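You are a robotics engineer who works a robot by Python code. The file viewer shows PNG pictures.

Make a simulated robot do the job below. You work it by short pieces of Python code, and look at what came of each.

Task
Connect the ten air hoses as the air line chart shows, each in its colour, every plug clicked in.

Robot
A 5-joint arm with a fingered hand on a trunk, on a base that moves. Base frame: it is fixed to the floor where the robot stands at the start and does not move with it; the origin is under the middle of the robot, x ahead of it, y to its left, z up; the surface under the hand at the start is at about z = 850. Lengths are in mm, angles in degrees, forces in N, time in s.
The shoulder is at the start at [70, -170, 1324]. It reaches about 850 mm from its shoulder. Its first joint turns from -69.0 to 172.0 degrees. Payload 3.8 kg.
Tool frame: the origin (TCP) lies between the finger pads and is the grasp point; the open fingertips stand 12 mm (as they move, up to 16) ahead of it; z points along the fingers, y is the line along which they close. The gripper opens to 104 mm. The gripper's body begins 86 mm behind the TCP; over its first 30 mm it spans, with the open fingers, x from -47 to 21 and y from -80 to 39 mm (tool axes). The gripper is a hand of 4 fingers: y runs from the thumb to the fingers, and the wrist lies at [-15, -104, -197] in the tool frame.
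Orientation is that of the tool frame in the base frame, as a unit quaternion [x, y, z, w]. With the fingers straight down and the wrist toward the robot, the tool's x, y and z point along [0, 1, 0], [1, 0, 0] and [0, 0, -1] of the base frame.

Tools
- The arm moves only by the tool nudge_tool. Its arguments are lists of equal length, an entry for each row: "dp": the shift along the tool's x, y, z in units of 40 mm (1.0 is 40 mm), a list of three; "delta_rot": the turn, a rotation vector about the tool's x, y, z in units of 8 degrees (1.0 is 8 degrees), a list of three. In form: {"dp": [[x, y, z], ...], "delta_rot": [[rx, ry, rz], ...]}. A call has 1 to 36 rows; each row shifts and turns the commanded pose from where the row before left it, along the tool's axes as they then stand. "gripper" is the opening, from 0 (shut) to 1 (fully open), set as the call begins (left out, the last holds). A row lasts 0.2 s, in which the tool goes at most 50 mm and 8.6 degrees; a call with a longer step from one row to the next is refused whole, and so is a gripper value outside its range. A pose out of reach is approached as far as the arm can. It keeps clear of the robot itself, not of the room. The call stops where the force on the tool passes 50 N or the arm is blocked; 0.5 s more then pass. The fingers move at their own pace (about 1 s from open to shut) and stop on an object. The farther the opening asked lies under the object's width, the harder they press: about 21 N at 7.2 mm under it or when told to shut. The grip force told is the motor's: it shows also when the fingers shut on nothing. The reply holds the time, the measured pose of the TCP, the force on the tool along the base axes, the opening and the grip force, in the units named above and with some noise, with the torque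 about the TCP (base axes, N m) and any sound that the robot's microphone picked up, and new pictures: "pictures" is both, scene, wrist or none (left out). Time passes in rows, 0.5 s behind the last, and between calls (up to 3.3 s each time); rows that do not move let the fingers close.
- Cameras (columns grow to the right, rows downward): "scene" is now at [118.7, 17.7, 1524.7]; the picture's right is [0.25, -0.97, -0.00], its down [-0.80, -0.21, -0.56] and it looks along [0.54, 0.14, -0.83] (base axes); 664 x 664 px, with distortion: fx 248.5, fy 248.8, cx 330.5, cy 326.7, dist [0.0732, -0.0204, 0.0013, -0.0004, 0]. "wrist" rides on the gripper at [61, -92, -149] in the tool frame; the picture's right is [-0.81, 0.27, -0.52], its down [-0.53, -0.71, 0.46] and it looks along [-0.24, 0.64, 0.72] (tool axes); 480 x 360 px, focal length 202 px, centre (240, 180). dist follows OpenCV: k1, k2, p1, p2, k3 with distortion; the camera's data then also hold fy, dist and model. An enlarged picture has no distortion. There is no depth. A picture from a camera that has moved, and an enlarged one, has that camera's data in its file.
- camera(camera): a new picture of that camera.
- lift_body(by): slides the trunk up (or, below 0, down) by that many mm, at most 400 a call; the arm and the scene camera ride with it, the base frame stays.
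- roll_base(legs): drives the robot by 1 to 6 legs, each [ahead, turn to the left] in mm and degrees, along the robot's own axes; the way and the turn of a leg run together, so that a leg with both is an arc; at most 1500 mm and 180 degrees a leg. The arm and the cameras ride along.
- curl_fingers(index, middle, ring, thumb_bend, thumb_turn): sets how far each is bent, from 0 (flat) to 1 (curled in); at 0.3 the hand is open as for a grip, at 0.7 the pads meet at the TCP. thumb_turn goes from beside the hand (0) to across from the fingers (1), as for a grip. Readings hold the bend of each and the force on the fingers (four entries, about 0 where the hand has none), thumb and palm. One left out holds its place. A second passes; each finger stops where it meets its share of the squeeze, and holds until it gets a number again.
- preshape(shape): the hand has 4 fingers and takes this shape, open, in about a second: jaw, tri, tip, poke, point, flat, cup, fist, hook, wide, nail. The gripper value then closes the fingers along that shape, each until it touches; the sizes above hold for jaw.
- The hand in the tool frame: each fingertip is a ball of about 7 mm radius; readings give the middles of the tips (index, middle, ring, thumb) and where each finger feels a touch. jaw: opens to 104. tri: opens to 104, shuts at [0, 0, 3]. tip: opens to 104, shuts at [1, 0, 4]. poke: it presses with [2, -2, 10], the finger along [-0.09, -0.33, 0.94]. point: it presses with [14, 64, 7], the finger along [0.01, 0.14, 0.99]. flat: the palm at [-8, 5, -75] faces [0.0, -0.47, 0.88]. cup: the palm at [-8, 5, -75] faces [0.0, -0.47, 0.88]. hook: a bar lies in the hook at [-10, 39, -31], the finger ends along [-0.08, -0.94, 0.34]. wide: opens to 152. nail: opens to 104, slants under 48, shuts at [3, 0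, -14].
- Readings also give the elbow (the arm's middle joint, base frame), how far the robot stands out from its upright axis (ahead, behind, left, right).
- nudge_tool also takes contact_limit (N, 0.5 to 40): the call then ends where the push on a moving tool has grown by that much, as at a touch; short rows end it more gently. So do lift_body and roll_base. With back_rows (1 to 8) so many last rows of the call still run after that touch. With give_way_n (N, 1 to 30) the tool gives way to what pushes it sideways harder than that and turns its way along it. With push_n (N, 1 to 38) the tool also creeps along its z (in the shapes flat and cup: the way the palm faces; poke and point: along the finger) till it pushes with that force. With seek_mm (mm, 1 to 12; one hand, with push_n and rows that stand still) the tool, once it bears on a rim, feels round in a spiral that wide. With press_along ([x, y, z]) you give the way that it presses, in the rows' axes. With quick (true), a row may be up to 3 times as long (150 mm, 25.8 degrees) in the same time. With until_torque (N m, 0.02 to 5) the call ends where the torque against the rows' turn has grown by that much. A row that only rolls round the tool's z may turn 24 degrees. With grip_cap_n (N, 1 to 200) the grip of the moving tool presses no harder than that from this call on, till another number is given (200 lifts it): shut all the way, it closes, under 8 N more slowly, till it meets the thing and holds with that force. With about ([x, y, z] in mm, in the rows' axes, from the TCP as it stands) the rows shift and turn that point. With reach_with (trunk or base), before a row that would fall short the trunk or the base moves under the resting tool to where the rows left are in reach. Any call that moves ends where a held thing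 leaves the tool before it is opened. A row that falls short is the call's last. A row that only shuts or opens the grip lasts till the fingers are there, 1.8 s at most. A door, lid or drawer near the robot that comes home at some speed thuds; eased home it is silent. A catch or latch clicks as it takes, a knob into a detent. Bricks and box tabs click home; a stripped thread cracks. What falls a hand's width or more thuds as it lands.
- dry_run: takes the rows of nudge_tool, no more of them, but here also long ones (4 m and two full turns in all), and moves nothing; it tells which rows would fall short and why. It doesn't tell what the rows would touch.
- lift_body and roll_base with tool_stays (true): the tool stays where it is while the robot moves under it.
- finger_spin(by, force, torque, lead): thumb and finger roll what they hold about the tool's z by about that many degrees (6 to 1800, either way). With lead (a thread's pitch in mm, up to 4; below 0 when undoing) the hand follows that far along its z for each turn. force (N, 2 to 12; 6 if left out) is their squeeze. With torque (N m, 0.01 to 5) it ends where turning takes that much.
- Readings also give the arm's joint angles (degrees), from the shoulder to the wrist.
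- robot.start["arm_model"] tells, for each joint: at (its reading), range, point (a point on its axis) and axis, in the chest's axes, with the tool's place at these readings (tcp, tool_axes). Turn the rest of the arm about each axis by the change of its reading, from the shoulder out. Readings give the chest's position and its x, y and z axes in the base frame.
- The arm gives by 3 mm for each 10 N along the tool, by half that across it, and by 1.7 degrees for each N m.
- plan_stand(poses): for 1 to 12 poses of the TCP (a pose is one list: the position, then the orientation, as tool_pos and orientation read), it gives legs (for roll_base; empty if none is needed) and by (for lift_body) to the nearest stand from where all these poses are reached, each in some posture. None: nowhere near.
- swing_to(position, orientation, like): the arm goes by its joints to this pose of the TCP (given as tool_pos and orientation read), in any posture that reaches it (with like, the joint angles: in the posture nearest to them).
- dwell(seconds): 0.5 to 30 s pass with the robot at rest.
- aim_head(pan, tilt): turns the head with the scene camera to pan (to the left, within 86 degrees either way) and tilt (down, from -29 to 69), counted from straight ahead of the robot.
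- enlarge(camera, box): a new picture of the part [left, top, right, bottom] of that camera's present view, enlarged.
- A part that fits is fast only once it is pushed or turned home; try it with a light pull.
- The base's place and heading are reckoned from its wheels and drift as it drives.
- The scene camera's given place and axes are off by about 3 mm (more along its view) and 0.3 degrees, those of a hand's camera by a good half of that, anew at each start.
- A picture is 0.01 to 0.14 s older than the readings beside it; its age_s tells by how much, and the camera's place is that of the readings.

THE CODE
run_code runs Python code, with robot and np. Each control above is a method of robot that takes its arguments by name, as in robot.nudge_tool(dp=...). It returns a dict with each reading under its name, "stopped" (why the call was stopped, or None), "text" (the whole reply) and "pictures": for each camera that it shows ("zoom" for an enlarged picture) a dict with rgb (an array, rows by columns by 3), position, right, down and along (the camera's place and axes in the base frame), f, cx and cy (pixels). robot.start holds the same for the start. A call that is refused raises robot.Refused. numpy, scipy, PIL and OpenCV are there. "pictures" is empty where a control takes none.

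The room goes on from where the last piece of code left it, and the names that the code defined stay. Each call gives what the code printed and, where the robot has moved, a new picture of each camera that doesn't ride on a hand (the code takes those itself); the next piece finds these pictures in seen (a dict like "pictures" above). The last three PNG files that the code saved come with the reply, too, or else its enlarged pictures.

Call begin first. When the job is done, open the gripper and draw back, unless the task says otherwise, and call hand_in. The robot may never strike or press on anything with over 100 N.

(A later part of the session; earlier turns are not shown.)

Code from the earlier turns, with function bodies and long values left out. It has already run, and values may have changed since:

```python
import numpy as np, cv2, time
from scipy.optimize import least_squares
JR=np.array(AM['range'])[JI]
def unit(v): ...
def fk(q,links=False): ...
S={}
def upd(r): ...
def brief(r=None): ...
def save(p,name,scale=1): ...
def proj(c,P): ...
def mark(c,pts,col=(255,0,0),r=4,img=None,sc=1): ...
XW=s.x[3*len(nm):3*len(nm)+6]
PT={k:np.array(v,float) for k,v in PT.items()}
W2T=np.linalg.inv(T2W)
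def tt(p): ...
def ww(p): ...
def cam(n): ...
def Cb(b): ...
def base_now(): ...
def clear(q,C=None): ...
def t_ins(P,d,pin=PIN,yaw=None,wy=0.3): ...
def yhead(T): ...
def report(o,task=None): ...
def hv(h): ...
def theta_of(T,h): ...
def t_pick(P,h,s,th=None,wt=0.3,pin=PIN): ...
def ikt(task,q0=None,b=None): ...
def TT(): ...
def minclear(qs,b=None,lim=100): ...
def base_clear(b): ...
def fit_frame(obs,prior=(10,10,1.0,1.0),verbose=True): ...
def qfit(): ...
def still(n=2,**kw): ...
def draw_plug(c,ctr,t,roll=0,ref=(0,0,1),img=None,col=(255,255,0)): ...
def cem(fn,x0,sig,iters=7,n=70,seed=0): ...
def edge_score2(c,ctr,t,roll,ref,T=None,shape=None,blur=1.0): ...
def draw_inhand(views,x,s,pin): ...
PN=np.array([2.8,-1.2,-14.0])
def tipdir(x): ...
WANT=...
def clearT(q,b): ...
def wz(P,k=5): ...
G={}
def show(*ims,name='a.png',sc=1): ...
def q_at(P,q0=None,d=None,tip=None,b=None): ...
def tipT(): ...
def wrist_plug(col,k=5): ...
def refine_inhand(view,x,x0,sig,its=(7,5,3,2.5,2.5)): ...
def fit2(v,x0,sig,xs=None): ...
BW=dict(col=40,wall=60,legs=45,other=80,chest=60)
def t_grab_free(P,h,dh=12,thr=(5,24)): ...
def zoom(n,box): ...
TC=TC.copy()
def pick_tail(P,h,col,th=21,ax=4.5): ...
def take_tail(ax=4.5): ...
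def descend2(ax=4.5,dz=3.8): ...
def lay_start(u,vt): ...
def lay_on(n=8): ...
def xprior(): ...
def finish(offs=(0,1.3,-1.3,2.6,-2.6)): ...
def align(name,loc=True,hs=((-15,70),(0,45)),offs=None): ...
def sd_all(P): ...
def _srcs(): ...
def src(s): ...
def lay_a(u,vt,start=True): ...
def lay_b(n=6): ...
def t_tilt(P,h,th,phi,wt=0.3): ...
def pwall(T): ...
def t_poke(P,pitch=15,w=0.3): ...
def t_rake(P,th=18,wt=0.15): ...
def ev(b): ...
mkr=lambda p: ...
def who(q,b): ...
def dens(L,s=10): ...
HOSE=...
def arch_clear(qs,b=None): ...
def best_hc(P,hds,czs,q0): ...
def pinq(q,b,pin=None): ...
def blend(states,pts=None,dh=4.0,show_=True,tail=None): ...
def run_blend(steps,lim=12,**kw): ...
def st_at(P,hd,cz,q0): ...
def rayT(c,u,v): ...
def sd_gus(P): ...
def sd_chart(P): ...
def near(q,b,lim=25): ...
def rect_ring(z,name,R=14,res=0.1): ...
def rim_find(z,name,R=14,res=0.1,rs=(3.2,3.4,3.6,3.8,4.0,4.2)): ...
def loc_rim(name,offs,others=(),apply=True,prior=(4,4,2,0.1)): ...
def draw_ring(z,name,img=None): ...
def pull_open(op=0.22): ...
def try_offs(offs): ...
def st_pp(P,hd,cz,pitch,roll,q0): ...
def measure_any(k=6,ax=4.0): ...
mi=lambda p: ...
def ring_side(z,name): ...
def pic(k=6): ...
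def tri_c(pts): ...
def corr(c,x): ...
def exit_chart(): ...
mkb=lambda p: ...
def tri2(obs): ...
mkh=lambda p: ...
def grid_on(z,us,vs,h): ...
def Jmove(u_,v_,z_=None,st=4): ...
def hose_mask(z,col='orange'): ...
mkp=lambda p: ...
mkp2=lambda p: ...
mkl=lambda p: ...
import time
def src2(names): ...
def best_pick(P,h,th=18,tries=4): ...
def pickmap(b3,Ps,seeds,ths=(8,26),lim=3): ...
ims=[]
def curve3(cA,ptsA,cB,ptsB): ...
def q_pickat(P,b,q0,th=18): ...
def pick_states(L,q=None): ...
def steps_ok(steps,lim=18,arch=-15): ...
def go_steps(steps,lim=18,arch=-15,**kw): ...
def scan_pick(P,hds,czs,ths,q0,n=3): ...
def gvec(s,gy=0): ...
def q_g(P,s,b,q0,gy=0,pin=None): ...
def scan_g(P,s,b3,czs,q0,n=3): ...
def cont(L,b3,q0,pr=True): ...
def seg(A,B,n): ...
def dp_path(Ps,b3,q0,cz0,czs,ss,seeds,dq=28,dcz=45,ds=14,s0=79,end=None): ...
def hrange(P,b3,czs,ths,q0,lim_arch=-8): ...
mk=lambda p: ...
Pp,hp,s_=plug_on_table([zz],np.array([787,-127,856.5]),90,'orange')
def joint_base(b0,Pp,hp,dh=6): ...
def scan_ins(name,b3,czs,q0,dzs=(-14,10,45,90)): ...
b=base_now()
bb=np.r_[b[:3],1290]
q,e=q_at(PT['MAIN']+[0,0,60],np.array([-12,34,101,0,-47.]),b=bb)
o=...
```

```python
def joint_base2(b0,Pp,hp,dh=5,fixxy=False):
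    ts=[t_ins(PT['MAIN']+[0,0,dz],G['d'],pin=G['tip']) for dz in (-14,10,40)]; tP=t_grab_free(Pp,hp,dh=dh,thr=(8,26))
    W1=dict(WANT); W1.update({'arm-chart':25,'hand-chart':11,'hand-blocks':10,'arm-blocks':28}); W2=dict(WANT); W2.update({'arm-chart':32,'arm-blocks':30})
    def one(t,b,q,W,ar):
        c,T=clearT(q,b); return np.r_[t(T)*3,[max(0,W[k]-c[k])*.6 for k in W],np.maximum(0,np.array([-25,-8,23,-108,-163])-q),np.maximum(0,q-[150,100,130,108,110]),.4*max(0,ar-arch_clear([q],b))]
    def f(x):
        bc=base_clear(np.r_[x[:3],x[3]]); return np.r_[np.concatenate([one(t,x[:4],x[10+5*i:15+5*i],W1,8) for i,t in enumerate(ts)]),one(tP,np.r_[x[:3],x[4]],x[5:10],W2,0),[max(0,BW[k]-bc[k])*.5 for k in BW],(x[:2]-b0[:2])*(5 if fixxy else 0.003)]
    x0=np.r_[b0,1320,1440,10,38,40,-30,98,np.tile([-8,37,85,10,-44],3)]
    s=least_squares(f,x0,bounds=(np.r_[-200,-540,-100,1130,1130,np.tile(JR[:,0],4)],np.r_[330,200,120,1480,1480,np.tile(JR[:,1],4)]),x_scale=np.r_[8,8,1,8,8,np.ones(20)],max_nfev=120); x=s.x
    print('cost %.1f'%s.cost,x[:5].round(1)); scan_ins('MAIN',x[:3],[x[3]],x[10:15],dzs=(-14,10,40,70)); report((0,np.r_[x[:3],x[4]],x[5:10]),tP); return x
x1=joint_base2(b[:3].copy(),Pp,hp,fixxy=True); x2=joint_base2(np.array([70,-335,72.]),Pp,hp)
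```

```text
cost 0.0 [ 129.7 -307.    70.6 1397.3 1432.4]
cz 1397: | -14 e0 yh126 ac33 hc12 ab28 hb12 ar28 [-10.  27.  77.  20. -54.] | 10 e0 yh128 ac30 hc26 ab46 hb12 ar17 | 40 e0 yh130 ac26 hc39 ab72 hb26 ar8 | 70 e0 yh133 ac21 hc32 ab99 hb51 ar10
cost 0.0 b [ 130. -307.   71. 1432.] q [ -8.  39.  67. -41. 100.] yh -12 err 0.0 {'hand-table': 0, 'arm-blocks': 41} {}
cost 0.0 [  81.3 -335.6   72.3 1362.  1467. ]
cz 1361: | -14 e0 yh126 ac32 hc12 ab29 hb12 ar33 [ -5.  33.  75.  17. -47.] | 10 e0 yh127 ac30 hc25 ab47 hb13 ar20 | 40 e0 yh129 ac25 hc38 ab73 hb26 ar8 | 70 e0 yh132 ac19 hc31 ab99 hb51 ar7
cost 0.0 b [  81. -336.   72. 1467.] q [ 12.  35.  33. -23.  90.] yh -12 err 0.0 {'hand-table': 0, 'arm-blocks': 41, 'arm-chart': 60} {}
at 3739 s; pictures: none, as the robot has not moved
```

```python
b=base_now(); upd(robot.roll_base(legs=[[0,float(70.6-b[2])]])); b=base_now(); print(b)
scan_ins('MAIN',b[:3],(1380,1397,1415),[-10,27,77,20,-54],dzs=(-14,10,40,70))
for P in ((760,-80,1100),(740,-40,1080),(715,0,1060),(690,25,1035),(670,42,1005)):
    for s in (79,60,40): scan_g(P,s,b[:3],(1397,1440,1478),[-15,45,85,0,-30],2)
```

```text
[ 129.83 -306.46   70.6  1478.89]
cz 1380: | -14 e0 yh127 ac38 hc12 ab26 hb11 ar19 [-11.  29.  81.  18. -52.] | 10 e0 yh129 ac36 hc29 ab45 hb8 ar6 | 40 e0 yh131 ac32 hc41 ab71 hb23 ar-4 | 70 e0 yh135 ac28 hc38 ab94 hb50 ar3
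cz 1397: | -14 e0 yh126 ac33 hc12 ab28 hb12 ar27 [-10.  27.  77.  20. -53.] | 10 e0 yh128 ac31 hc26 ab46 hb11 ar16 | 40 e0 yh130 ac27 hc39 ab72 hb25 ar8 | 70 e0 yh133 ac22 hc33 ab98 hb51 ar10
cz 1415: | -14 e0 yh125 ac28 hc12 ab30 hb13 ar37 [ -8.  25.  72.  23. -55.] | 10 e0 yh127 ac25 hc24 ab48 hb15 ar28 | 40 e0 yh129 ac23 hc36 ab74 hb27 ar20 | 70 e0 yh131 ac16 hc28 ab101 hb52 ar19
(760, -80, 1100) 79 [(12, 1397, [-27.0, 74.0, 65.0, 68.0, -23.0], 165), (7, 1440, [-26.0, 67.0, 67.0, 59.0, -26.0], 157)]
(760, -80, 1100) 60 [(65, 1397, [-36.0, 86.0, 69.0, 62.0, -9.0], 166), (58, 1440, [-35.0, 80.0, 74.0, 50.0, -9.0], 156)]
(760, -80, 1100) 40 [(94, 1478, [-37.0, 80.0, 105.0, -31.0, 37.0], 92), (68, 1397, [-45.0, 99.0, 70.0, 61.0, 8.0], 165)]
(740, -40, 1080) 79 [(20, 1478, [-22.0, 54.0, 77.0, 35.0, -34.0], 140), (17, 1397, [-25.0, 70.0, 75.0, 51.0, -24.0], 158)]
(740, -40, 1080) 60 [(73, 1478, [-27.0, 63.0, 91.0, 7.0, -11.0], 127), (66, 1397, [-33.0, 83.0, 81.0, 42.0, -6.0], 156)]
(740, -40, 1080) 40 [(111, 1397, [-41.0, 97.0, 83.0, 37.0, 17.0], 150), (32, 1478, [-7.0, 45.0, 104.0, -64.0, 8.0], 68)]
(715, 0, 1060) 79 [(64, 1478, [-17.0, 45.0, 83.0, 19.0, -41.0], 131), (41, 1440, [-20.0, 52.0, 87.0, 21.0, -34.0], 137)]
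(715, 0, 1060) 60 [(71, 1397, [-28.0, 73.0, 101.0, 2.0, -4.0], 133), (36, 1440, [-19.0, 53.0, 104.0, -22.0, -16.0], 113)]
(715, 0, 1060) 40 [(6, 1478, [-3.0, 37.0, 101.0, -57.0, -4.0], 78), (4, 1440, [-1.0, 39.0, 107.0, -67.0, -2.0], 73)]
(690, 25, 1035) 79 [(48, 1397, [-19.0, 51.0, 95.0, 11.0, -36.0], 136), (28, 1440, [-16.0, 42.0, 90.0, 10.0, -43.0], 129)]
(690, 25, 1035) 60 [(-9, 1478, [-11.0, 35.0, 95.0, -21.0, -33.0], 110), (-10, 1440, [-12.0, 40.0, 102.0, -27.0, -28.0], 109)]
(690, 25, 1035) 40 [(-7, 1397, [2.0, 35.0, 110.0, -71.0, -8.0], 77), (-11, 1440, [-1.0, 33.0, 104.0, -60.0, -10.0], 81)]
(670, 42, 1005) 79 [(14, 1397, [-15.0, 39.0, 95.0, 3.0, -45.0], 128), (5, 1440, [-12.0, 33.0, 87.0, 7.0, -51.0], 125)]
(670, 42, 1005) 60 [(-41, 1478, [-8.0, 28.0, 90.0, -18.0, -40.0], 111), (-43, 1440, [-10.0, 32.0, 98.0, -25.0, -36.0], 110)]
(670, 42, 1005) 40 [(-16, 1440, [-1.0, 29.0, 100.0, -54.0, -17.0], 86), (-17, 1478, [-1.0, 27.0, 93.0, -45.0, -20.0], 89)]
at 3740 s; pictures: scene
```

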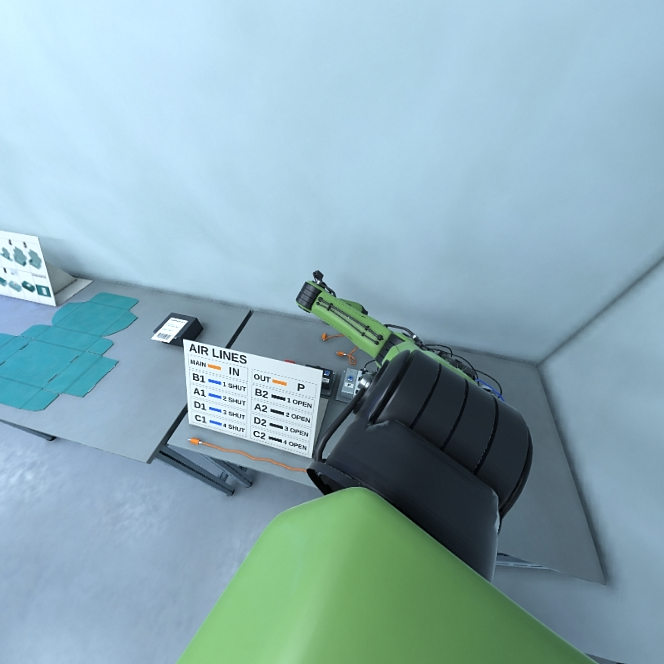

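```python
open('lib64.py','w').write('''
from scipy.sparse import lil_matrix
def opt_path(states,N,guide=None,wg=0.02,want=None,arch=15,gy=None,hd_free=False,nfev=40,zmin=None,extra=None):
    """states: (hd,cz,q) keyframes (first and last fixed); returns N steps"""
    b0=base_now(); K=np.array([np.r_[s[0],s[1],s[2]] for s in states],float)
    d=np.r_[0,np.cumsum(np.linalg.norm(np.diff(K,axis=0)*[3,.15,1,1,1,1,.7],axis=1))]; t=np.linspace(0,d[-1],N+1)
    X=np.stack([np.interp(t,d,K[:,j]) for j in range(7)],1)
    W={'arm-table':40,'arm-blocks':35,'arm-chart':35,'arm-wall':45,'hand-table':15,'hand-blocks':25,'hand-chart':32,'hand-wall':30,'self':10}; W.update(want or {})
    Pg=np.array([pinq(x[2:],np.r_[b0[:2],x[:2]]) for x in X])
    if guide is not None:
        g=np.array(guide,float); dg=np.r_[0,np.cumsum(np.linalg.norm(np.diff(g,axis=0),axis=1))]; Pg=np.stack([np.interp(np.linspace(0,dg[-1],N+1),dg,g[:,j]) for j in range(3)],1)
    ws=np.array([1.0,.04,.25,.25,.25,.25,.2])
    def node(x,i):
        b=np.r_[b0[:2],x[:2]]; q=x[2:]; c,T=clearT(q,b); P=T[:3]@np.r_[PN,1]
        r=[max(0,W[k]-c[k])*.5 for k in W]+[.4*max(0,arch-arch_clear([q],b)),max(0,22-q[2]),max(0,-8-q[1]),max(0,abs(q[3])-108),0 if hd_free else 30*(x[0]-X[i,0])]
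        r+=list(wg*(P-Pg[i])); r.append(0 if gy is None else 40*max(0,gy+T[2,1])); r.append(0 if zmin is None else .3*max(0,zmin-P[2])); r.append(0 if extra is None else extra(T,i/N))
        return np.array(r)
    m=len(node(X[1],1)); cache={}
    def f(v):
        Y=np.vstack([X[0],v.reshape(-1,7),X[-1]]); out=[]
        for i in range(1,N):
            key=(i,Y[i].tobytes())
            if key not in cache: cache[key]=node(Y[i],i)
            out.append(cache[key])
        return np.r_[np.concatenate(out),(np.diff(Y,axis=0)*ws).ravel()]
    Sp=lil_matrix((m*(N-1)+7*N,7*(N-1)),dtype=int)
    for i in range(N-1):
        Sp[m*i:m*(i+1),7*i:7*i+7]=1; Sp[m*(N-1)+7*i:m*(N-1)+7*i+14,7*i:7*i+7]=1
    lo=np.tile(np.r_[-100,1130,JR[:,0]+3],N-1); hi=np.tile(np.r_[120,1478.5,JR[:,1]-3],N-1)
    s=least_squares(f,np.clip(X[1:-1].ravel(),lo+.01,hi-.01),jac_sparsity=Sp,bounds=(lo,hi),x_scale=np.tile([1,8,1,1,1,1,1],N-1),max_nfev=nfev,diff_step=1e-5)
    Y=np.vstack([s.x.reshape(-1,7),X[-1]]); return [(y[0],y[1],y[2:]) for y in Y]
def pr_steps(steps):
    b0=base_now()
    for h,c,q in steps:
        b=np.r_[b0[:2],h,c]; T=Cb(b)@fk(q); print('%.0f %.0f'%(h,c),q.round(0),'P',pinq(q,b).round(0),'g',(-T[2,:3]).round(1),'yh %.0f'%yhead(T),minclear([q],b,lim=40),round(arch_clear([q],b)))
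def cur_state(): b=base_now(); return (b[2],b[3],qfit())
def tidy(steps,start=None,tol=9):
    """keep the trunk still where it would move by little"""
    b0=base_now(); c0=b0[3] if start is None else start; out=[]
    for i,(h,c,q) in enumerate(steps):
        if abs(c-c0)<tol and i<len(steps)-1: c=c0
        out.append((h,c,q)); c0=c
    return out
''')
exec(open('lib64.py').read())
b=base_now(); hd=b[2]
bb=b.copy(); bb[3]=1450; qa,e,h,th=q_pickat(np.array([785,-125,915.]),bb,[-8,39,67,-41,100],th=18); A=(hd,1450,qa); print(qa,h)
bb[3]=1403; qb,e=q_at(PT['MAIN']+[4,-3,62],np.array([-13,35,90,10,-47.]),b=bb); B=(hd,1403,qb)
t0=time.time()
pM=opt_path([A,(hd,1478,np.array([-15,55,90,-55,90.])),(hd,1478,np.array([-37,80,105,-31,37.])),(hd,1478,np.array([-27,63,91,7,-11.])),(hd,1470,np.array([-17,45,83,19,-41.])),B],14,guide=[(785,-125,915),(790,-110,1040),(770,-70,1085),(725,-10,1060),(668,42,1004)])
pM=tidy(pM,1450); pr_steps(pM); print(time.time()-t0)
```

```text
[ -7.63  40.37  76.92 -59.2  109.23] 66.69501227425405
71 1463 [-11.  47.  83. -56.  99.] P [ 806. -120.  974.] g [-0.2 -0.1  1. ] yh -8 {} 42
71 1474 [-15.  53.  89. -53.  88.] P [ 816. -111. 1026.] g [-0.1 -0.2  1. ] yh 8 {} 56
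71 1474 [-20.  58.  92. -48.  76.] P [ 814. -109. 1046.] g [ 0.1 -0.3  1. ] yh 27 {} 62
71 1474 [-24.  63.  95. -42.  64.] P [ 806. -104. 1061.] g [ 0.3 -0.3  0.9] yh 46 {} 72
71 1474 [-28.  68.  98. -36.  52.] P [ 792.  -96. 1073.] g [ 0.4 -0.2  0.9] yh 65 {} 85
71 1474 [-32.  73. 101. -31.  40.] P [ 774.  -84. 1083.] g [ 0.6 -0.1  0.8] yh 83 {} 96
71 1474 [-31.  71. 100. -23.  29.] P [ 765.  -73. 1080.] g [ 0.6 -0.1  0.8] yh 94 {} 88
71 1474 [-29.  68.  98. -15.  17.] P [ 759.  -60. 1076.] g [ 0.7 -0.1  0.7] yh 103 {} 76
71 1474 [-27.  64.  95.  -7.   6.] P [ 751.  -48. 1074.] g [ 0.8 -0.1  0.6] yh 112 {} 63
71 1474 [-25.  61.  92.   1.  -5.] P [ 743.  -35. 1074.] g [ 0.8 -0.1  0.6] yh 121 {} 50
71 1474 [-23.  56.  90.   8. -17.] P [ 734.  -22. 1070.] g [ 0.9 -0.1  0.4] yh 126 {} 37
71 1465 [-19.  49.  87.  13. -29.] P [ 721.   -7. 1056.] g [ 0.9 -0.   0.3] yh 129 {} 31
71 1450 [-16.  43.  86.  16. -39.] P [ 701.   14. 1040.] g [ 1.  -0.   0.2] yh 131 {} 43
71 1403 [-15.  38.  91.  14. -44.] P [ 661.   43. 1009.] g [ 1.  -0.1  0.1] yh 132 {'arm-chart': 27, 'hand-chart': 38} 10
9.370844602584839
at 3740 s; pictures: none, as the robot has not moved
```

```python
open('lib65.py','w').write('''
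def subdiv(steps,start=None,dc=22,dh=3.0):
    prev=cur_state() if start is None else start; out=[]
    for s in steps:
        n=int(max(abs(s[1]-prev[1])/dc,abs(s[0]-prev[0])/dh))+1
        for i in range(1,n+1): f=i/n; out.append(tuple(np.array(a)+(np.array(b)-np.array(a))*f for a,b in zip(prev,s)))
        prev=s
    return [(float(h),float(c),q) for h,c,q in out]
''')
exec(open('lib65.py').read())
print(cur_state())
st=blend([pM[2]],show_=False)+subdiv(pM[3:],pM[2]); print(len(st)); go_steps(st,lim=18,arch=0)
brief(); print(tipT()-PT['MAIN'],minclear([S['q']],lim=50))
G['port']='MAIN'
try_offs([(0,0,0),(0,0,-25),(0,-35,-20),(10,-60,-20),(15,25,-25),(25,45,-30),(10,0,-42)])
save(cam('wrist'),'b.png',1.5)
```

```text
(np.float64(70.5976990990703), np.float64(1478.8915291157102), array([  10.01,   42.65,   82.09, -111.89,  148.88]))
17
worst {'arm-chart': 19, 'arch': 10, 'hand-chart': 30, 'hand-blocks': 43} ok
t 3765.8 p [595.2, 316.0, 1009.6] q [-14.9  37.4  90.6  13.7 -44.2] F [0.0, -0.1, 0.0] w 26.1 ff 0.0 base [239.5, -227.7, 93.6] cz 1406.3 stop None
[ 2.94 -1.83 61.89] {'hand-blocks': 45, 'arm-chart': 24, 'hand-chart': 37}
(0, 0, 0) [663.  46. 973.] [-15.  37.  90.  14. -44.] e 0.0 yh 132 {'arm-chart': 25, 'hand-chart': 37} 12 []
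(0, 0, -25) [663.  46. 948.] [-13.  33.  86.  16. -48.] e 0.0 yh 129 {'hand-blocks': 22, 'arm-chart': 30, 'hand-chart': 40} 13 []
(0, -35, -20) [686.  20. 953.] [-16.  40.  83.  23. -42.] e 0.0 yh 133 {'hand-blocks': 24} -5 []
(10, -60, -20) [710.   8. 953.] [-15.  42.  78.  28. -40.] e 0.0 yh 134 {'arm-blocks': 38, 'hand-blocks': 16} -10 []
(15, 25, -25) [658.  75. 948.] [ -9.  28.  85.  11. -52.] e 0.0 yh 126 {'hand-blocks': 31, 'arm-chart': -1, 'hand-chart': 21} 33 ['c:arm11 [557, -153, 1031] -1', 'c:arm12 [573, -118, 1018] 11']
(25, 45, -30) [652.  97. 943.] [ -5.  24.  83.   9. -56.] e 0.0 yh 124 {'hand-blocks': 38, 'arm-chart': -17, 'hand-chart': -1} 48 ['c:arm11 [544, -129, 1025] -17', 'c:arm10 [527, -164, 1037] -10', 'c:[-15, -80, -165] [573, -55, 1011] -1']
(10, 0, -42) [670.  53. 931.] [-10.  31.  81.  17. -50.] e 0.0 yh 127 {'hand-blocks': 8, 'arm-chart': 28, 'hand-chart': 36} 18 ['b:[63, -98, -157] [603, -113, 919] 8']
at 3766 s; pictures: scene, b.png
```

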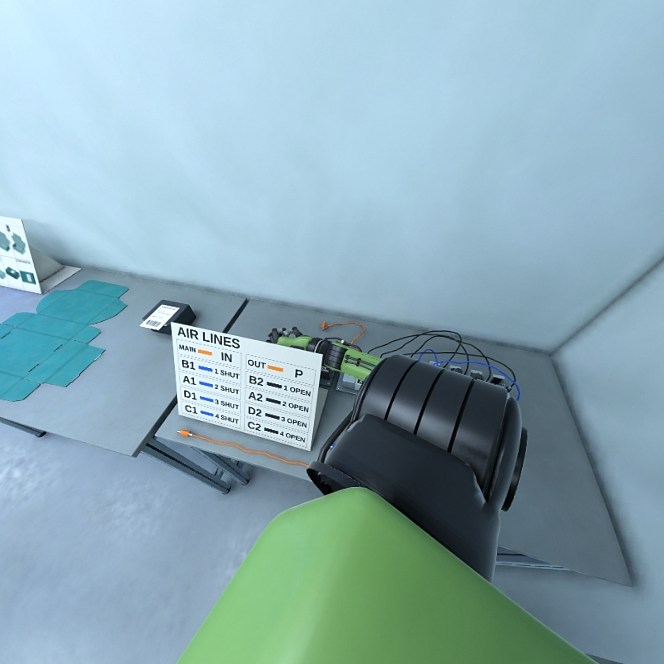

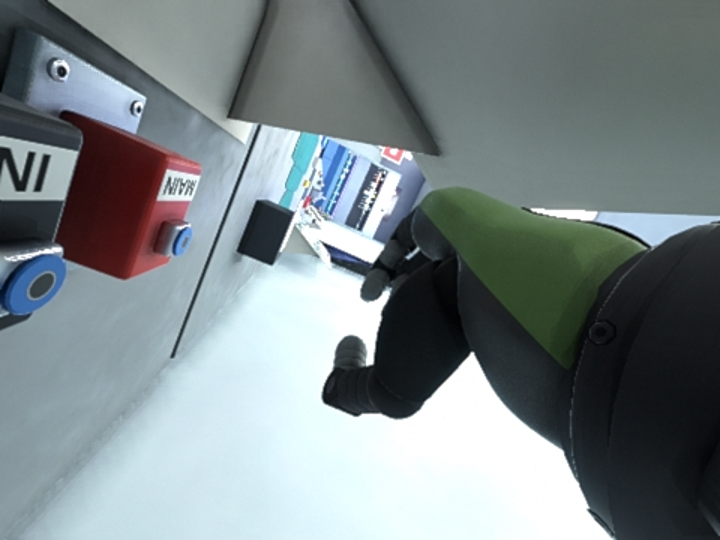

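```python
try_offs([(0,-25,10),(10,-50,20),(15,-60,35)])
ims=loc_rim('MAIN',[(0,0,62),(0,0,38),(5,-20,45),(10,-45,75),(15,-60,95)],others=('IN',),apply=False)
def tri_obs(obs,n):
    o=[(c,(u,v)) for c,m,u,v in obs if m==n]
    if len(o)>1: P,e=tri2(o); print(n,len(o),'tri',P-PT[n],e)
for n in ('MAIN','IN'): tri_obs(G['obs'],n)
save(np.hstack(ims),'a.png')
```

```text
(0, -25, 10) [680.  28. 983.] [-18.  44.  89.  21. -39.] e 0.0 yh 136 {} 12 []
(10, -50, 20) [704.  16. 993.] [-18.  49.  85.  27. -35.] e 0.0 yh 139 {} 7 []
(15, -60, 35) [ 714.   11. 1008.] [-19.  53.  84.  30. -31.] e 0.0 yh 142 {} 2 []
Traceback (most recent call last):
  File "code490", line 2, in <module>
    ims=loc_rim('MAIN',[(0,0,62),(0,0,38),(5,-20,45),(10,-45,75),(15,-60,95)],others=('IN',),apply=False)
RuntimeError: not clear {'hand-table': 97, 'arm-blocks': 96, 'hand-blocks': 47, 'arm-chart': -5, 'hand-chart': 15}
at 3766 s; pictures: none, as the robot has not moved
```

```python
print(G['d'],G['tip'],G['x'])
def set_nom(ax=6.0,th=11,ph=0.7):
    G['x']=np.array([ax,-0.3,3.7,th,ph,0.]); G['tip'],G['d']=tipdir(G['x']); G['dfix']=G['d']
set_nom(); print(G['d'],G['tip'])
b=base_now()
for hd in (70.6,73,75,77,80):
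    print(hd); scan_ins('MAIN',np.r_[b[:2],hd],(1320,1360,1400,1440,1478),[-10,27,77,20,-54],dzs=(-14,10,45))
```

```text
[ 0.98 -0.1   0.15] [37.93 -5.03 -4.98] [10.25 -0.26  3.71  8.53 -5.66 -0.32]
[0.98 0.01 0.19] [33.5  -1.11 -4.26]
70.6
cz 1320: | -14 e0 yh128 ac39 hc21 ab39 hb8 ar-13 [-16.  38.  98.   1. -47.] | 10 e0 yh130 ac34 hc31 ab58 hb10 ar-32 | 45 e0 yh136 ac32 hc45 ab78 hb39 ar-18
cz 1360: | -14 e0 yh126 ac28 hc16 ab43 hb10 ar10 [-13.  32.  90.   5. -53.] | 10 e0 yh127 ac24 hc25 ab62 hb17 ar-2 | 45 e0 yh130 ac15 hc32 ab91 hb41 ar-10
cz 1400: | -14 e0 yh124 ac18 hc12 ab47 hb10 ar32 [-10.  27.  81.  10. -57.] | 10 e0 yh125 ac15 hc20 ab65 hb22 ar23 | 45 e0 yh127 ac5 hc25 ab95 hb44 ar16
cz 1440: | -14 e0 yh122 ac8 hc8 ab50 hb10 ar55 [ -7.  23.  70.  17. -61.] | 10 e0 yh123 ac5 hc17 ab68 hb27 ar48 | 45 e0 yh125 ac-2 hc20 ab98 hb47 ar42
cz 1478: | -14 e0 yh121 ac-1 hc5 ab54 hb10 ar78 [ -2.  20.  57.  25. -64.] | 10 e0 yh122 ac-4 hc14 ab71 hb31 ar71 | 45 e0 yh123 ac-7 hc17 ab100 hb50 ar64
73
cz 1320: | -14 e0 yh135 ac60 hc30 ab31 hb-4 ar-38 [-19.  44.  95.   9. -42.] | 10 e0 yh139 ac62 hc40 ab53 hb7 ar-29 | 45 e0 yh148 ac71 hc55 ab70 hb35 ar4
cz 1360: | -14 e0 yh131 ac43 hc25 ab35 hb1 ar-9 [-16.  37.  88.  10. -48.] | 10 e0 yh133 ac43 hc34 ab56 hb7 ar-18 | 45 e0 yh138 ac41 hc49 ab85 hb39 ar2
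cz 1400: | -14 e0 yh128 ac30 hc20 ab39 hb9 ar18 [-13.  31.  80.  14. -53.] | 10 e0 yh130 ac28 hc30 ab59 hb12 ar10 | 45 e0 yh133 ac24 hc39 ab91 hb39 ar13
cz 1440: | -14 e0 yh125 ac18 hc15 ab44 hb10 ar45 [ -9.  26.  70.  20. -58.] | 10 e0 yh127 ac16 hc24 ab63 hb18 ar38 | 45 e0 yh129 ac12 hc30 ab93 hb42 ar35
cz 1478: | -14 e0 yh123 ac7 hc11 ab48 hb10 ar71 [ -4.  22.  57.  27. -61.] | 10 e0 yh125 ac5 hc20 ab66 hb23 ar63 | 45 e0 yh127 ac4 hc25 ab96 hb45 ar57
75
cz 1320: | -14 e0 yh142 ac77 hc35 ab30 hb-1 ar-36 [-22.  49.  91.  18. -39.] | 10 e0 yh147 ac81 hc44 ab46 hb9 ar-15 | 45 e0 yh156 ac89 hc58 ab65 hb39 ar-1
cz 1360: | -14 e0 yh136 ac57 hc30 ab31 hb-4 ar-21 [-19.  41.  86.  16. -45.] | 10 e0 yh139 ac58 hc40 ab54 hb7 ar-13 | 45 e0 yh146 ac63 hc53 ab73 hb36 ar14
cz 1400: | -14 e0 yh132 ac41 hc25 ab34 hb0 ar8 [-15.  34.  79.  18. -51.] | 10 e0 yh134 ac40 hc35 ab56 hb7 ar5 | 45 e0 yh138 ac41 hc49 ab87 hb39 ar17
cz 1440: | -14 e0 yh128 ac27 hc21 ab39 hb8 ar38 [-11.  29.  69.  23. -55.] | 10 e0 yh130 ac25 hc31 ab59 hb11 ar33 | 45 e0 yh133 ac25 hc40 ab90 hb39 ar33
cz 1478: | -14 e0 yh126 ac15 hc16 ab43 hb10 ar65 [ -5.  25.  56.  30. -59.] | 10 e0 yh127 ac13 hc26 ab62 hb16 ar57 | 45 e0 yh130 ac12 hc32 ab93 hb41 ar54
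77
cz 1320: | -14 e0 yh148 ac92 hc39 ab25 hb-0 ar-29 [-24.  53.  87.  26. -36.] | 10 e0 yh154 ac97 hc49 ab39 hb8 ar-3 | 45 e0 yh163 ac103 hc61 ab68 hb41 ar-5
cz 1360: | -14 e0 yh141 ac70 hc35 ab30 hb-2 ar-18 [-21.  44.  84.  22. -42.] | 10 e0 yh145 ac72 hc43 ab50 hb9 ar-6 | 45 e0 yh153 ac78 hc57 ab66 hb37 ar10
cz 1400: | -14 e0 yh135 ac51 hc30 ab31 hb-4 ar4 [-17.  37.  77.  23. -48.] | 10 e0 yh138 ac52 hc40 ab54 hb7 ar6 | 45 e0 yh144 ac55 hc52 ab76 hb36 ar22
cz 1440: | -14 e0 yh132 ac36 hc25 ab34 hb0 ar33 [-12.  31.  67.  26. -53.] | 10 e0 yh134 ac35 hc35 ab56 hb7 ar28 | 45 e0 yh138 ac36 hc48 ab88 hb39 ar33
cz 1478: | -14 e0 yh128 ac22 hc21 ab39 hb8 ar59 [ -7.  27.  55.  32. -57.] | 10 e0 yh130 ac21 hc31 ab58 hb11 ar52 | 45 e0 yh133 ac21 hc40 ab90 hb39 ar51
80
cz 1320: | -14 e0 yh157 ac106 hc44 ab21 hb-2 ar-12 [-27.  57.  80.  39. -34.] | 10 e0 yh163 ac107 hc52 ab41 hb11 ar-15 | 45 e0 yh171 ac114 hc67 ab78 hb51 ar-7
cz 1360: | -14 e0 yh148 ac86 hc39 ab25 hb-0 ar-13 [-24.  49.  78.  32. -40.] | 10 e0 yh153 ac88 hc49 ab39 hb8 ar2 | 45 e0 yh162 ac95 hc60 ab66 hb40 ar7
cz 1400: | -14 e0 yh142 ac66 hc35 ab30 hb-1 ar3 [-20.  41.  73.  30. -45.] | 10 e0 yh145 ac69 hc43 ab49 hb9 ar11 | 45 e0 yh152 ac73 hc57 ab66 hb36 ar19
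cz 1440: | -14 e0 yh136 ac47 hc31 ab31 hb-4 ar28 [-15.  35.  65.  32. -50.] | 10 e0 yh139 ac49 hc40 ab54 hb7 ar25 | 45 e0 yh145 ac51 hc52 ab75 hb36 ar36
cz 1478: | -14 e0 yh132 ac29 hc26 ab33 hb-2 ar51 [ -9.  30.  53.  37. -54.] | 10 e0 yh135 ac33 hc36 ab55 hb6 ar45 | 45 e0 yh139 ac34 hc49 ab85 hb39 ar48
at 3766 s; pictures: none, as the robot has not moved
```

```python
b=base_now(); print(minclear([S['q']],lim=50))
s1=st_at(PT['MAIN']+[25,-30,75],b[2],b[3],S['q']); s2=st_at(PT['MAIN']+[20,-15,70],73.0,1405,s1[2]); s3=st_at(PT['MAIN']+[3,-2,60],73.0,1405,s2[2])
st=blend([s1,s2,s3]); go_steps(st,lim=15,arch=-5); print(base_now(),tipT()-PT['MAIN'],minclear([S['q']],lim=50))
print(hrange((785,-127),base_now()[:3],range(1400,1481,10),(12,18,24),[0,35,70,-45,100]))
```

```text
{'hand-blocks': 45, 'arm-chart': 24, 'hand-chart': 37}
71 1407 [-20.  47.  93.  13. -40.] P [ 682.   16. 1018.] d [-0. -0. -1.] mid [ 682.   16. 1018.] {'hand-blocks': 43, 'arm-chart': 25, 'hand-chart': 37} 25 | {} 25 
73 1405 [-21.  49.  90.  16. -39.] P [ 677.   31. 1013.] d [-0. -0. -1.] mid [ 691.    7. 1015.] {} 23 | {} 29 
73 1405 [-19.  43.  93.  10. -43.] P [ 660.   44. 1003.] d [-0.  0. -1.] mid [ 660.   44. 1003.] {'arm-chart': 24, 'hand-chart': 37} 21 | {'arm-chart': 24, 'hand-chart': 37} 21 
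worst {'arm-chart': 24, 'hand-chart': 37, 'arch': 21} ok
[ 128.38 -305.52   73.13 1406.29] [ 0.93 -1.08 59.92] {'arm-chart': 22, 'hand-chart': 35}
[(62, 1420, 12, 29, 51, 68), (68, 1430, 12, 30, 56, 67), (70, 1420, 18, 15, 72, 71), (72, 1440, 12, 29, 60, 64), (74, 1430, 18, 12, 77, 68), (76, 1450, 12, 25, 63, 62), (77, 1440, 18, 6, 80, 65), (79, 1460, 12, 19, 66, 58), (80, 1450, 18, 1, 81, 62), (82, 1460, 18, -3, 82, 58), (82, 1470, 12, 14, 67, 55), (84, 1470, 18, -6, 82, 55), (84, 1480, 12, 11, 68, 51)]
at 3769 s; pictures: scene
```

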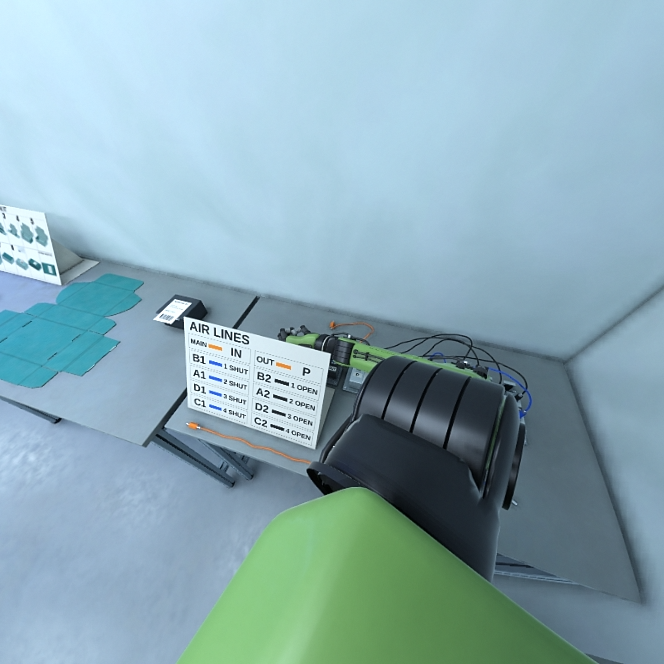

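```python
try_offs([(0,0,-22),(5,-20,-15),(10,-45,15),(15,-60,35),(20,0,30)])
ims=loc_rim('MAIN',[(0,0,60),(0,0,38),(5,-20,45),(10,-45,75),(15,-60,95),(20,0,90)],others=('IN',),apply=False)
def tri_obs(obs,n):
    o=[(c,(u,v)) for c,m,u,v in obs if m==n]
    if len(o)>1: P,e=tri2(o); print(n,len(o),'tri',P-PT[n],e)
for n in ('MAIN','IN'): tri_obs(G['obs'],n)
save(np.hstack(ims),'a.png')
```

```text
(0, 0, -22) [661.  47. 949.] [-17.  38.  89.  10. -47.] e 0.0 yh 132 {'hand-blocks': 33, 'arm-chart': 24} 15 []
(5, -20, -15) [678.  36. 956.] [-18.  42.  87.  14. -43.] e 0.0 yh 134 {} 13 []
(10, -45, 15) [699.  22. 986.] [-21.  52.  86.  22. -36.] e 0.0 yh 140 {} 17 []
(15, -60, 35) [ 714.   15. 1006.] [-22.  58.  84.  29. -31.] e 0.0 yh 145 {} 0 []
(20, 0, 30) [ 675.   61. 1001.] [-17.  46.  95.   6. -40.] e 0.0 yh 133 {'arm-chart': 13, 'hand-chart': 30} 41 []
(0, 0, 60) MAIN [-3.3 -0.7] s 0.35 r 3.6 cam [ -43. -166.   64.]
(0, 0, 60) IN [-3.3 -0.3] s 0.41 r 3.6 cam [-43. -86.  64.]
(0, 0, 38) MAIN [-2.9  2.5] s 0.25 r 3.6 cam [ -52. -163.   43.]
(0, 0, 38) IN [-2.5  1.7] s 0.37 r 3.6 cam [-52. -83.  43.]
(5, -20, 45) MAIN [-3.7 -1.1] s 0.18 r 3.8 cam [ -29. -177.   47.]
(5, -20, 45) IN [-1.5  7. ] s 0.26 r 3.2 cam [-29. -97.  47.]
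(10, -45, 75) MAIN [-4.3 -1. ] s 0.27 r 3.6 cam [  12. -193.   77.]
(10, -45, 75) IN [-3.8 -0.8] s 0.25 r 3.6 cam [  12. -113.   77.]
(15, -60, 95) MAIN [-3.6  0.3] s 0.30 r 3.6 cam [  42. -203.   98.]
(15, -60, 95) IN [-3.2  0.1] s 0.35 r 3.6 cam [  42. -123.   98.]
(20, 0, 90) MAIN [ 6.6 -4.1] s 0.67 r 4.0 cam [ -32. -152.   92.]
MAIN 6 tri [-1.5 -7.1  2.6] 2.5
IN 5 tri [-2.5 -1.2  1.3] 0.9
at 3779 s; pictures: scene
```

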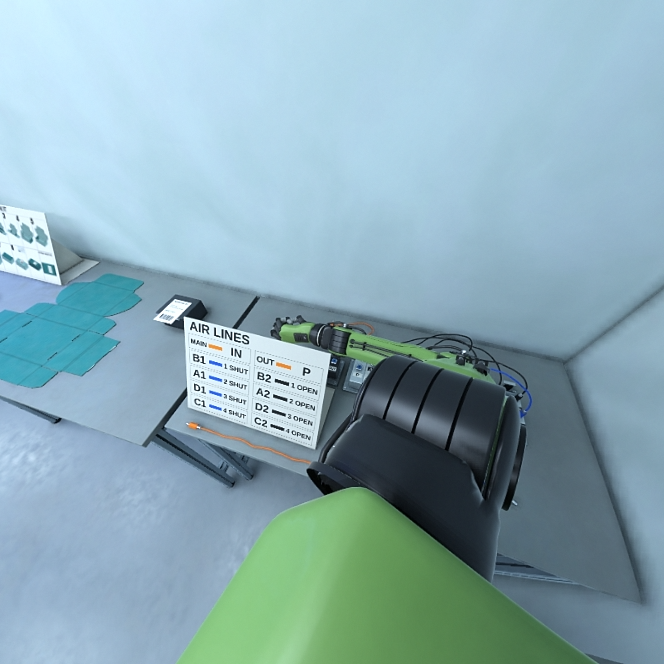

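View /workdir/runs/start0/a.png

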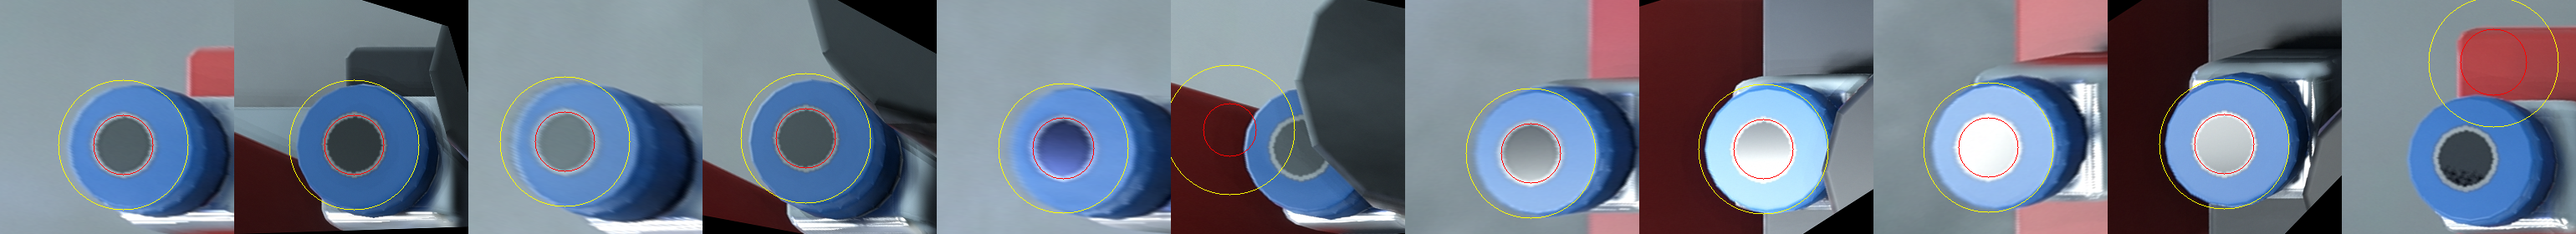

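```python
obs=[o for i,o in enumerate(G['obs']) if i not in (5,10)]
fit_frame(obs,prior=(5,5,1,0.05))
for n in ('MAIN','IN'): tri_obs(obs,n)
b=base_now(); hd=b[2]; print(b)
bb=b.copy(); bb[3]=1465; qa,e,h,th=q_pickat(np.array([785,-140,912.]),bb,[-8,39,67,-41,100],th=16); A=(hd,1465,qa); print(qa,h)
bb[3]=1405; qb,e=q_at(PT['MAIN']+[4,-3,62],np.array([-19,43,93,10,-43.]),b=bb); B=(hd,1405,qb)
pM=opt_path([A,(hd,1478,np.array([-15,55,90,-55,90.])),(hd,1478,np.array([-37,80,105,-31,37.])),(hd,1478,np.array([-27,63,91,7,-11.])),(hd,1450,np.array([-20,50,85,19,-38.])),B],14,guide=[(785,-125,915),(790,-110,1040),(770,-70,1085),(725,-10,1060),(668,42,1004)])
pM=tidy(pM,1465); pr_steps(pM)
```

```text
frame: n 9 shift [-2.52 -0.72  0.21  0.01] rms 0.22
MAIN 5 tri [-0.1 -0.4  0.1] 0.1
IN 4 tri [0.1 0.1 0.1] 0.2
[ 130.76 -304.28   73.11 1406.08]
[ -8.31  40.33  73.12 -63.72 117.22] 57.742756912967906
73 1465 [-11.  46.  80. -60. 106.] P [ 805. -117.  960.] g [-0.2 -0.1  1. ] yh -15 {} 46
73 1474 [-14.  52.  87. -56.  94.] P [ 812.  -94. 1015.] g [-0.1 -0.2  1. ] yh 3 {} 62
73 1474 [-19.  58.  91. -51.  82.] P [ 811.  -83. 1044.] g [ 0.  -0.3  1. ] yh 22 {} 74
73 1474 [-23.  63.  95. -46.  69.] P [ 805.  -79. 1063.] g [ 0.2 -0.3  0.9] yh 42 {} 87
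73 1474 [-28.  69.  98. -40.  57.] P [ 792.  -72. 1077.] g [ 0.4 -0.2  0.9] yh 62 {} 100
73 1474 [-33.  74. 101. -34.  45.] P [ 773.  -64. 1085.] g [ 0.6 -0.1  0.8] yh 80 {} 113
73 1474 [-34.  76. 102. -27.  33.] P [ 758.  -51. 1087.] g [ 0.6 -0.   0.8] yh 95 {} 117
73 1474 [-33.  73. 100. -19.  21.] P [ 751.  -42. 1081.] g [ 0.7 -0.   0.7] yh 105 {} 103
73 1474 [-31.  69.  97. -10.  10.] P [ 745.  -30. 1077.] g [ 0.7 -0.   0.7] yh 114 {} 87
73 1474 [-28.  65.  94.  -1.  -2.] P [ 738.  -19. 1075.] g [ 0.8 -0.   0.6] yh 122 {} 71
73 1474 [-26.  61.  91.   7. -13.] P [ 729.   -7. 1074.] g [ 0.9 -0.   0.5] yh 129 {} 55
73 1460 [-23.  55.  88.  13. -26.] P [ 718.    6. 1056.] g [0.9 0.  0.3] yh 134 {} 36
73 1441 [-20.  49.  87.  15. -37.] P [ 701.   21. 1034.] g [1.  0.  0.2] yh 135 {} 38
73 1405 [-19.  43.  93.  11. -43.] P [ 661.   43. 1005.] g [1.  0.  0.2] yh 135 {'arm-chart': 26, 'hand-chart': 39} 22
at 3779 s; pictures: none, as the robot has not moved
```

```python
D=[];Q=[];PP=[]
for i in range(10):
    upd(robot.dwell(seconds=0.5)); z=zoom('wrist',[200,150,280,210]); D.append(W2T[:3,:3]@(z['position']-z['raw_position'])); PP.append(np.r_[tt(z['position']),tt(z['raw_position']),tipT()]); Q.append(S['r']['orientation'])
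D=np.array(D); PP=np.array(PP); print(D.mean(0),D.std(0)); print(PP.std(0)); print(np.array(Q).std(0)*114)
print([ (W2T[:3,:3]@(o[0]['position']-o[0]['raw_position'])*2).round(1) for o in obs])
print(robot.camera(camera='wrist')['pictures']['wrist'].keys(), XW, TC[:3,3])
```

```text
[-2.43 -0.47 -0.6 ] [0.01 0.03 0.04]
[0.01 0.03 0.04 0.   0.   0.   0.01 0.03 0.04]
[0. 0. 0. 0.]
[array([-1. ,  1.8, -0.9]), array([-1. ,  1.8, -0.9]), array([-1.9,  1.4,  0.9]), array([-1.9,  1.4,  0.9]), array([-2.4,  0.5, -0.3]), array([-3.1,  0. ,  0.1]), array([-3.1,  0. ,  0.1]), array([-0.8,  0.3, -0.9]), array([-0.8,  0.3, -0.9])]
dict_keys(['position', 'right', 'down', 'along', 'f', 'cx', 'cy', 'age_s', 'rgb']) [ 1.06  0.14  2.53 -0.19  0.09  0.01] [  59.63  -89.05 -148.79]
at 3784 s; pictures: scene, 4525_zoom.png, 4527_zoom.png, 4529_zoom.png
```

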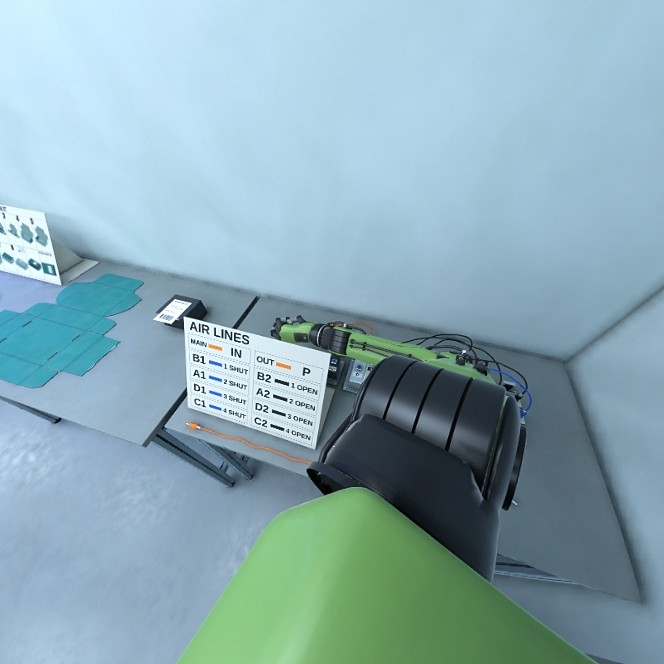

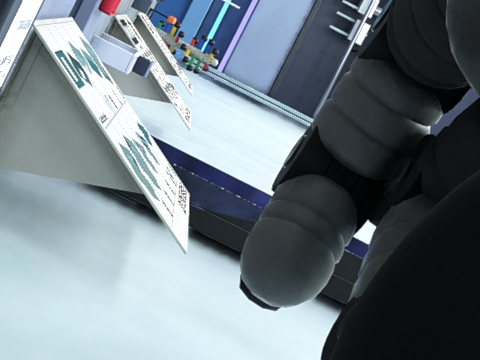

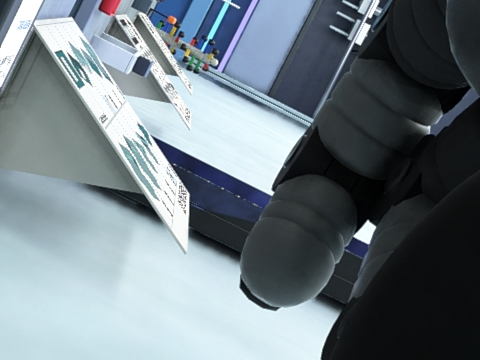

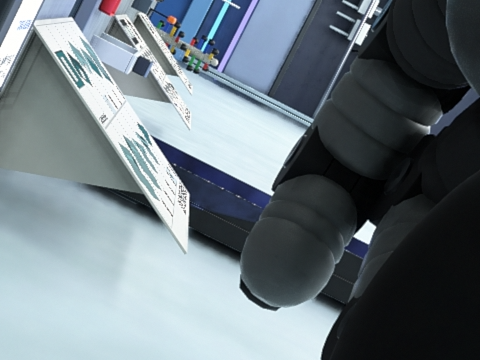

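```python
def fit_w(obs,w):
    O=[]
    for c,n,u,v in obs:
        c2=dict(c); rig=2*np.array(c['position'])-c['raw_position']; c2['position']=rig*w+(1-w)*np.array(c['raw_position']); O.append((rayT(c2,u,v),n))
    f=lambda x:np.concatenate([np.cross(PT[n]+x-o,d) for (o,d),n in O])
    s=least_squares(f,np.zeros(3)); print('w rigid',w,s.x.round(2),'rms %.2f'%np.sqrt((s.fun**2).sum()/len(O)/2))
for w in (0,.25,.5,.75,1): fit_w(obs,w)
z=robot.enlarge(camera='wrist',box=[200,150,280,210]); print(z['text']); print(z['pictures']['zoom']['position'],z['pictures']['zoom']['along']); print(robot.camera(camera='wrist')['pictures']['wrist']['position'])
```

```text
w rigid 0 [ 0.95 -0.21  0.05] rms 0.54
w rigid 0.25 [ 0.47 -0.1   0.05] rms 0.38
w rigid 0.5 [-0.01  0.02  0.04] rms 0.27
w rigid 0.75 [-0.5   0.13  0.04] rms 0.27
w rigid 1 [-0.98  0.25  0.03] rms 0.37
6.00 times; it has an f, cx and cy of its own
[ 622.2  153.5 1002.7] [-0.3   0.95  0.09]
[ 622.2  153.5 1002.7]
at 3784 s; pictures: 4532_zoom.png
```

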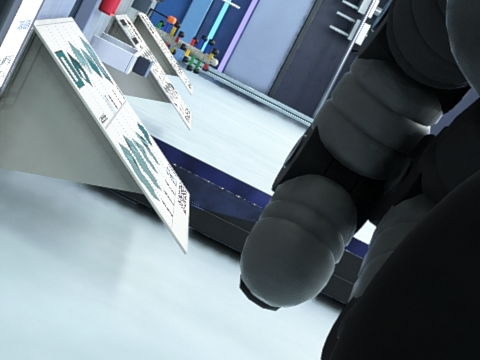

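```python
open('lib66.py','w').write('''
def look_tip():
    name=G['port']; z=wz(tipT()+[0,0,10],6); v=(z,TT()); T=TT()
    x0=G.get('xf')
    if x0 is None: x,s=fit2(v,*xprior(),xs=G['x'])
    else:
        x,s=refine_inhand(v,x0,x0,(0.15,.06,0.12,0.7,0.3,1.0),its=(3,2.5))
        if s<0.38:
            x2,s2=fit2(v,*xprior(),xs=G['x'])
            if s2>s+0.06: x,s=x2,s2; G['xf']=x2; print('   refit',x2)
    G['x']=x; G['tip'],G['d']=tipdir(x)
    rs=ring_side(z,name); w=unit((PT[name]-tt(z['position']))*[1,1,0]); sd=np.cross(w,[0,0,1])
    e=PT[name]+(rs[0] if rs else 0)-tipT(); dl=W2T[:3,:3]@(z['position']-z['raw_position'])/2
    G['img']=mark(z,proj(z,ww(PT[name]+(rs[0] if rs else 0))),img=draw_inhand([v],x,1,PN)[0]); G['z']=z
    return e@sd,e@w+dl@w,-e[2],sd,w,rs is not None,s
''')
exec(open('lib66.py').read())
back=pM[-3::-1]+[A]
st=blend([pM[-2]],show_=False)+subdiv(back,pM[-2]); go_steps(st,lim=12,arch=0); still(2,gripper=0.25)
G.update(P=np.array([785.4,-127.3,856.5]),h=79,th=15)
im=wrist_plug('orange'); show(im,cam('wrist'),sc=1.4); print(yhead(TT())+90)
for cz in (1445,1455,1465):
    bb=base_now(); bb[3]=cz; q,e=ikt(t_pick(G['P']-hv(G['h'])*6+[0,0,2],G['h'],1,15,wt=0.03,pin=PN),S['q'],bb); print(cz,q.round(0),e,minclear([q],bb,lim=50),arch_clear([q],bb),theta_of(Cb(bb)@fk(q),G['h']))
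```

```text
worst {'arm-chart': 39, 'arch': 13} ok
wrist plug [ 789.93 -125.6   856.5 ] 88.1 0.43 moved [4.53 1.7  0.  ]
57.622038959789805
1445 [  1.  37.  59. -56.  74.] 0.6442469505888968 {'hand-table': -1, 'hand-blocks': 24, 'arm-chart': 50} 45.118849108729265 -6.399255893333166
1455 [  1.  37.  57. -52.  75.] 0.5759376465409827 {'hand-table': -1, 'hand-blocks': 24} 41.5509518597416 -4.1101808066703684
1465 [ -9.  39.  51. -12. 102.] 0.41447039005381014 {'hand-table': 0, 'arm-blocks': 14, 'hand-blocks': -2} -39.23274378702354 28.62525577367291
at 3804 s; pictures: scene, a.png
```

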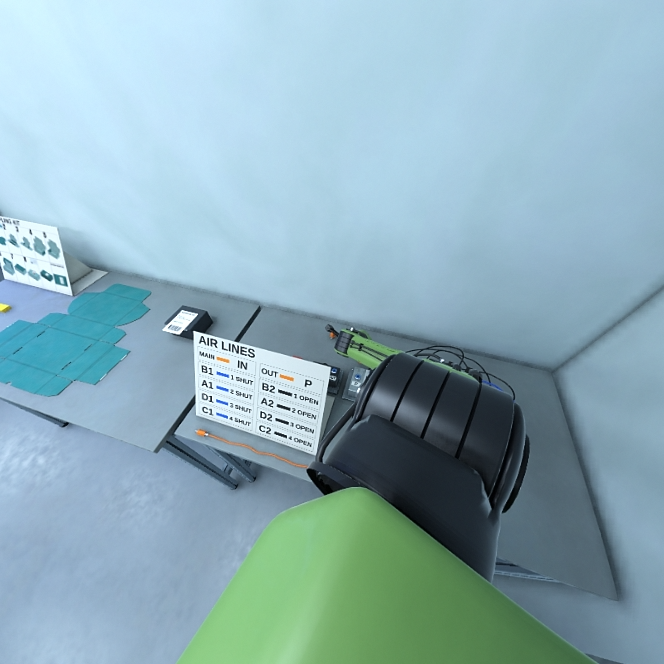

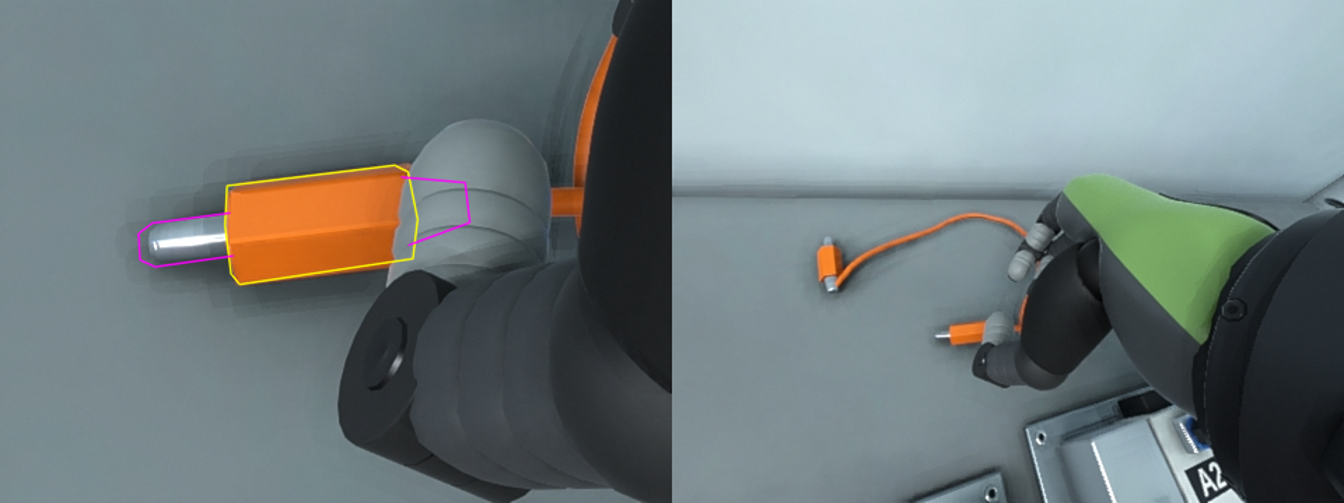

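```python
za=wz(G['P'],5)
steps=blend(pick_states([((800,-165,915),1478,12)]),show_=False); go_steps(steps,arch=-10); still(2); zb=wz(G['P'],5)
def fit_plug3(cs,P,h):
    dv=lambda x:hv(x[3])*np.cos(np.radians(x[4]))+np.array([0,0,np.sin(np.radians(x[4]))])
    mk=lambda bl:(lambda x:np.mean([edge_score2(c,x[:3],dv(x),x[5],(0,0,1),blur=bl) for c in cs]))
    x,s=cem(mk(3.0),[P[0],P[1],858,h,-4,0],[2,2,1.5,5,6,12],iters=7,n=90); x,s=cem(mk(1.2),x,[.4,.4,.4,1.5,1.5,5],iters=6,n=70)
    return x,s,[draw_plug(c,x[:3],dv(x),x[5]) for c in cs]
x,s,ims=fit_plug3([za,zb],[788,-126],84); print(x,s); show(*ims,sc=1.4); save(cam('wrist'),'b.png',1.5)
```

```text
worst {'arm-chart': 39, 'arch': 0} ok
[ 788.25 -125.37  858.11   82.28   -2.92  -13.03] 0.36947059222926715
at 3809 s; pictures: scene, a.png, b.png
```

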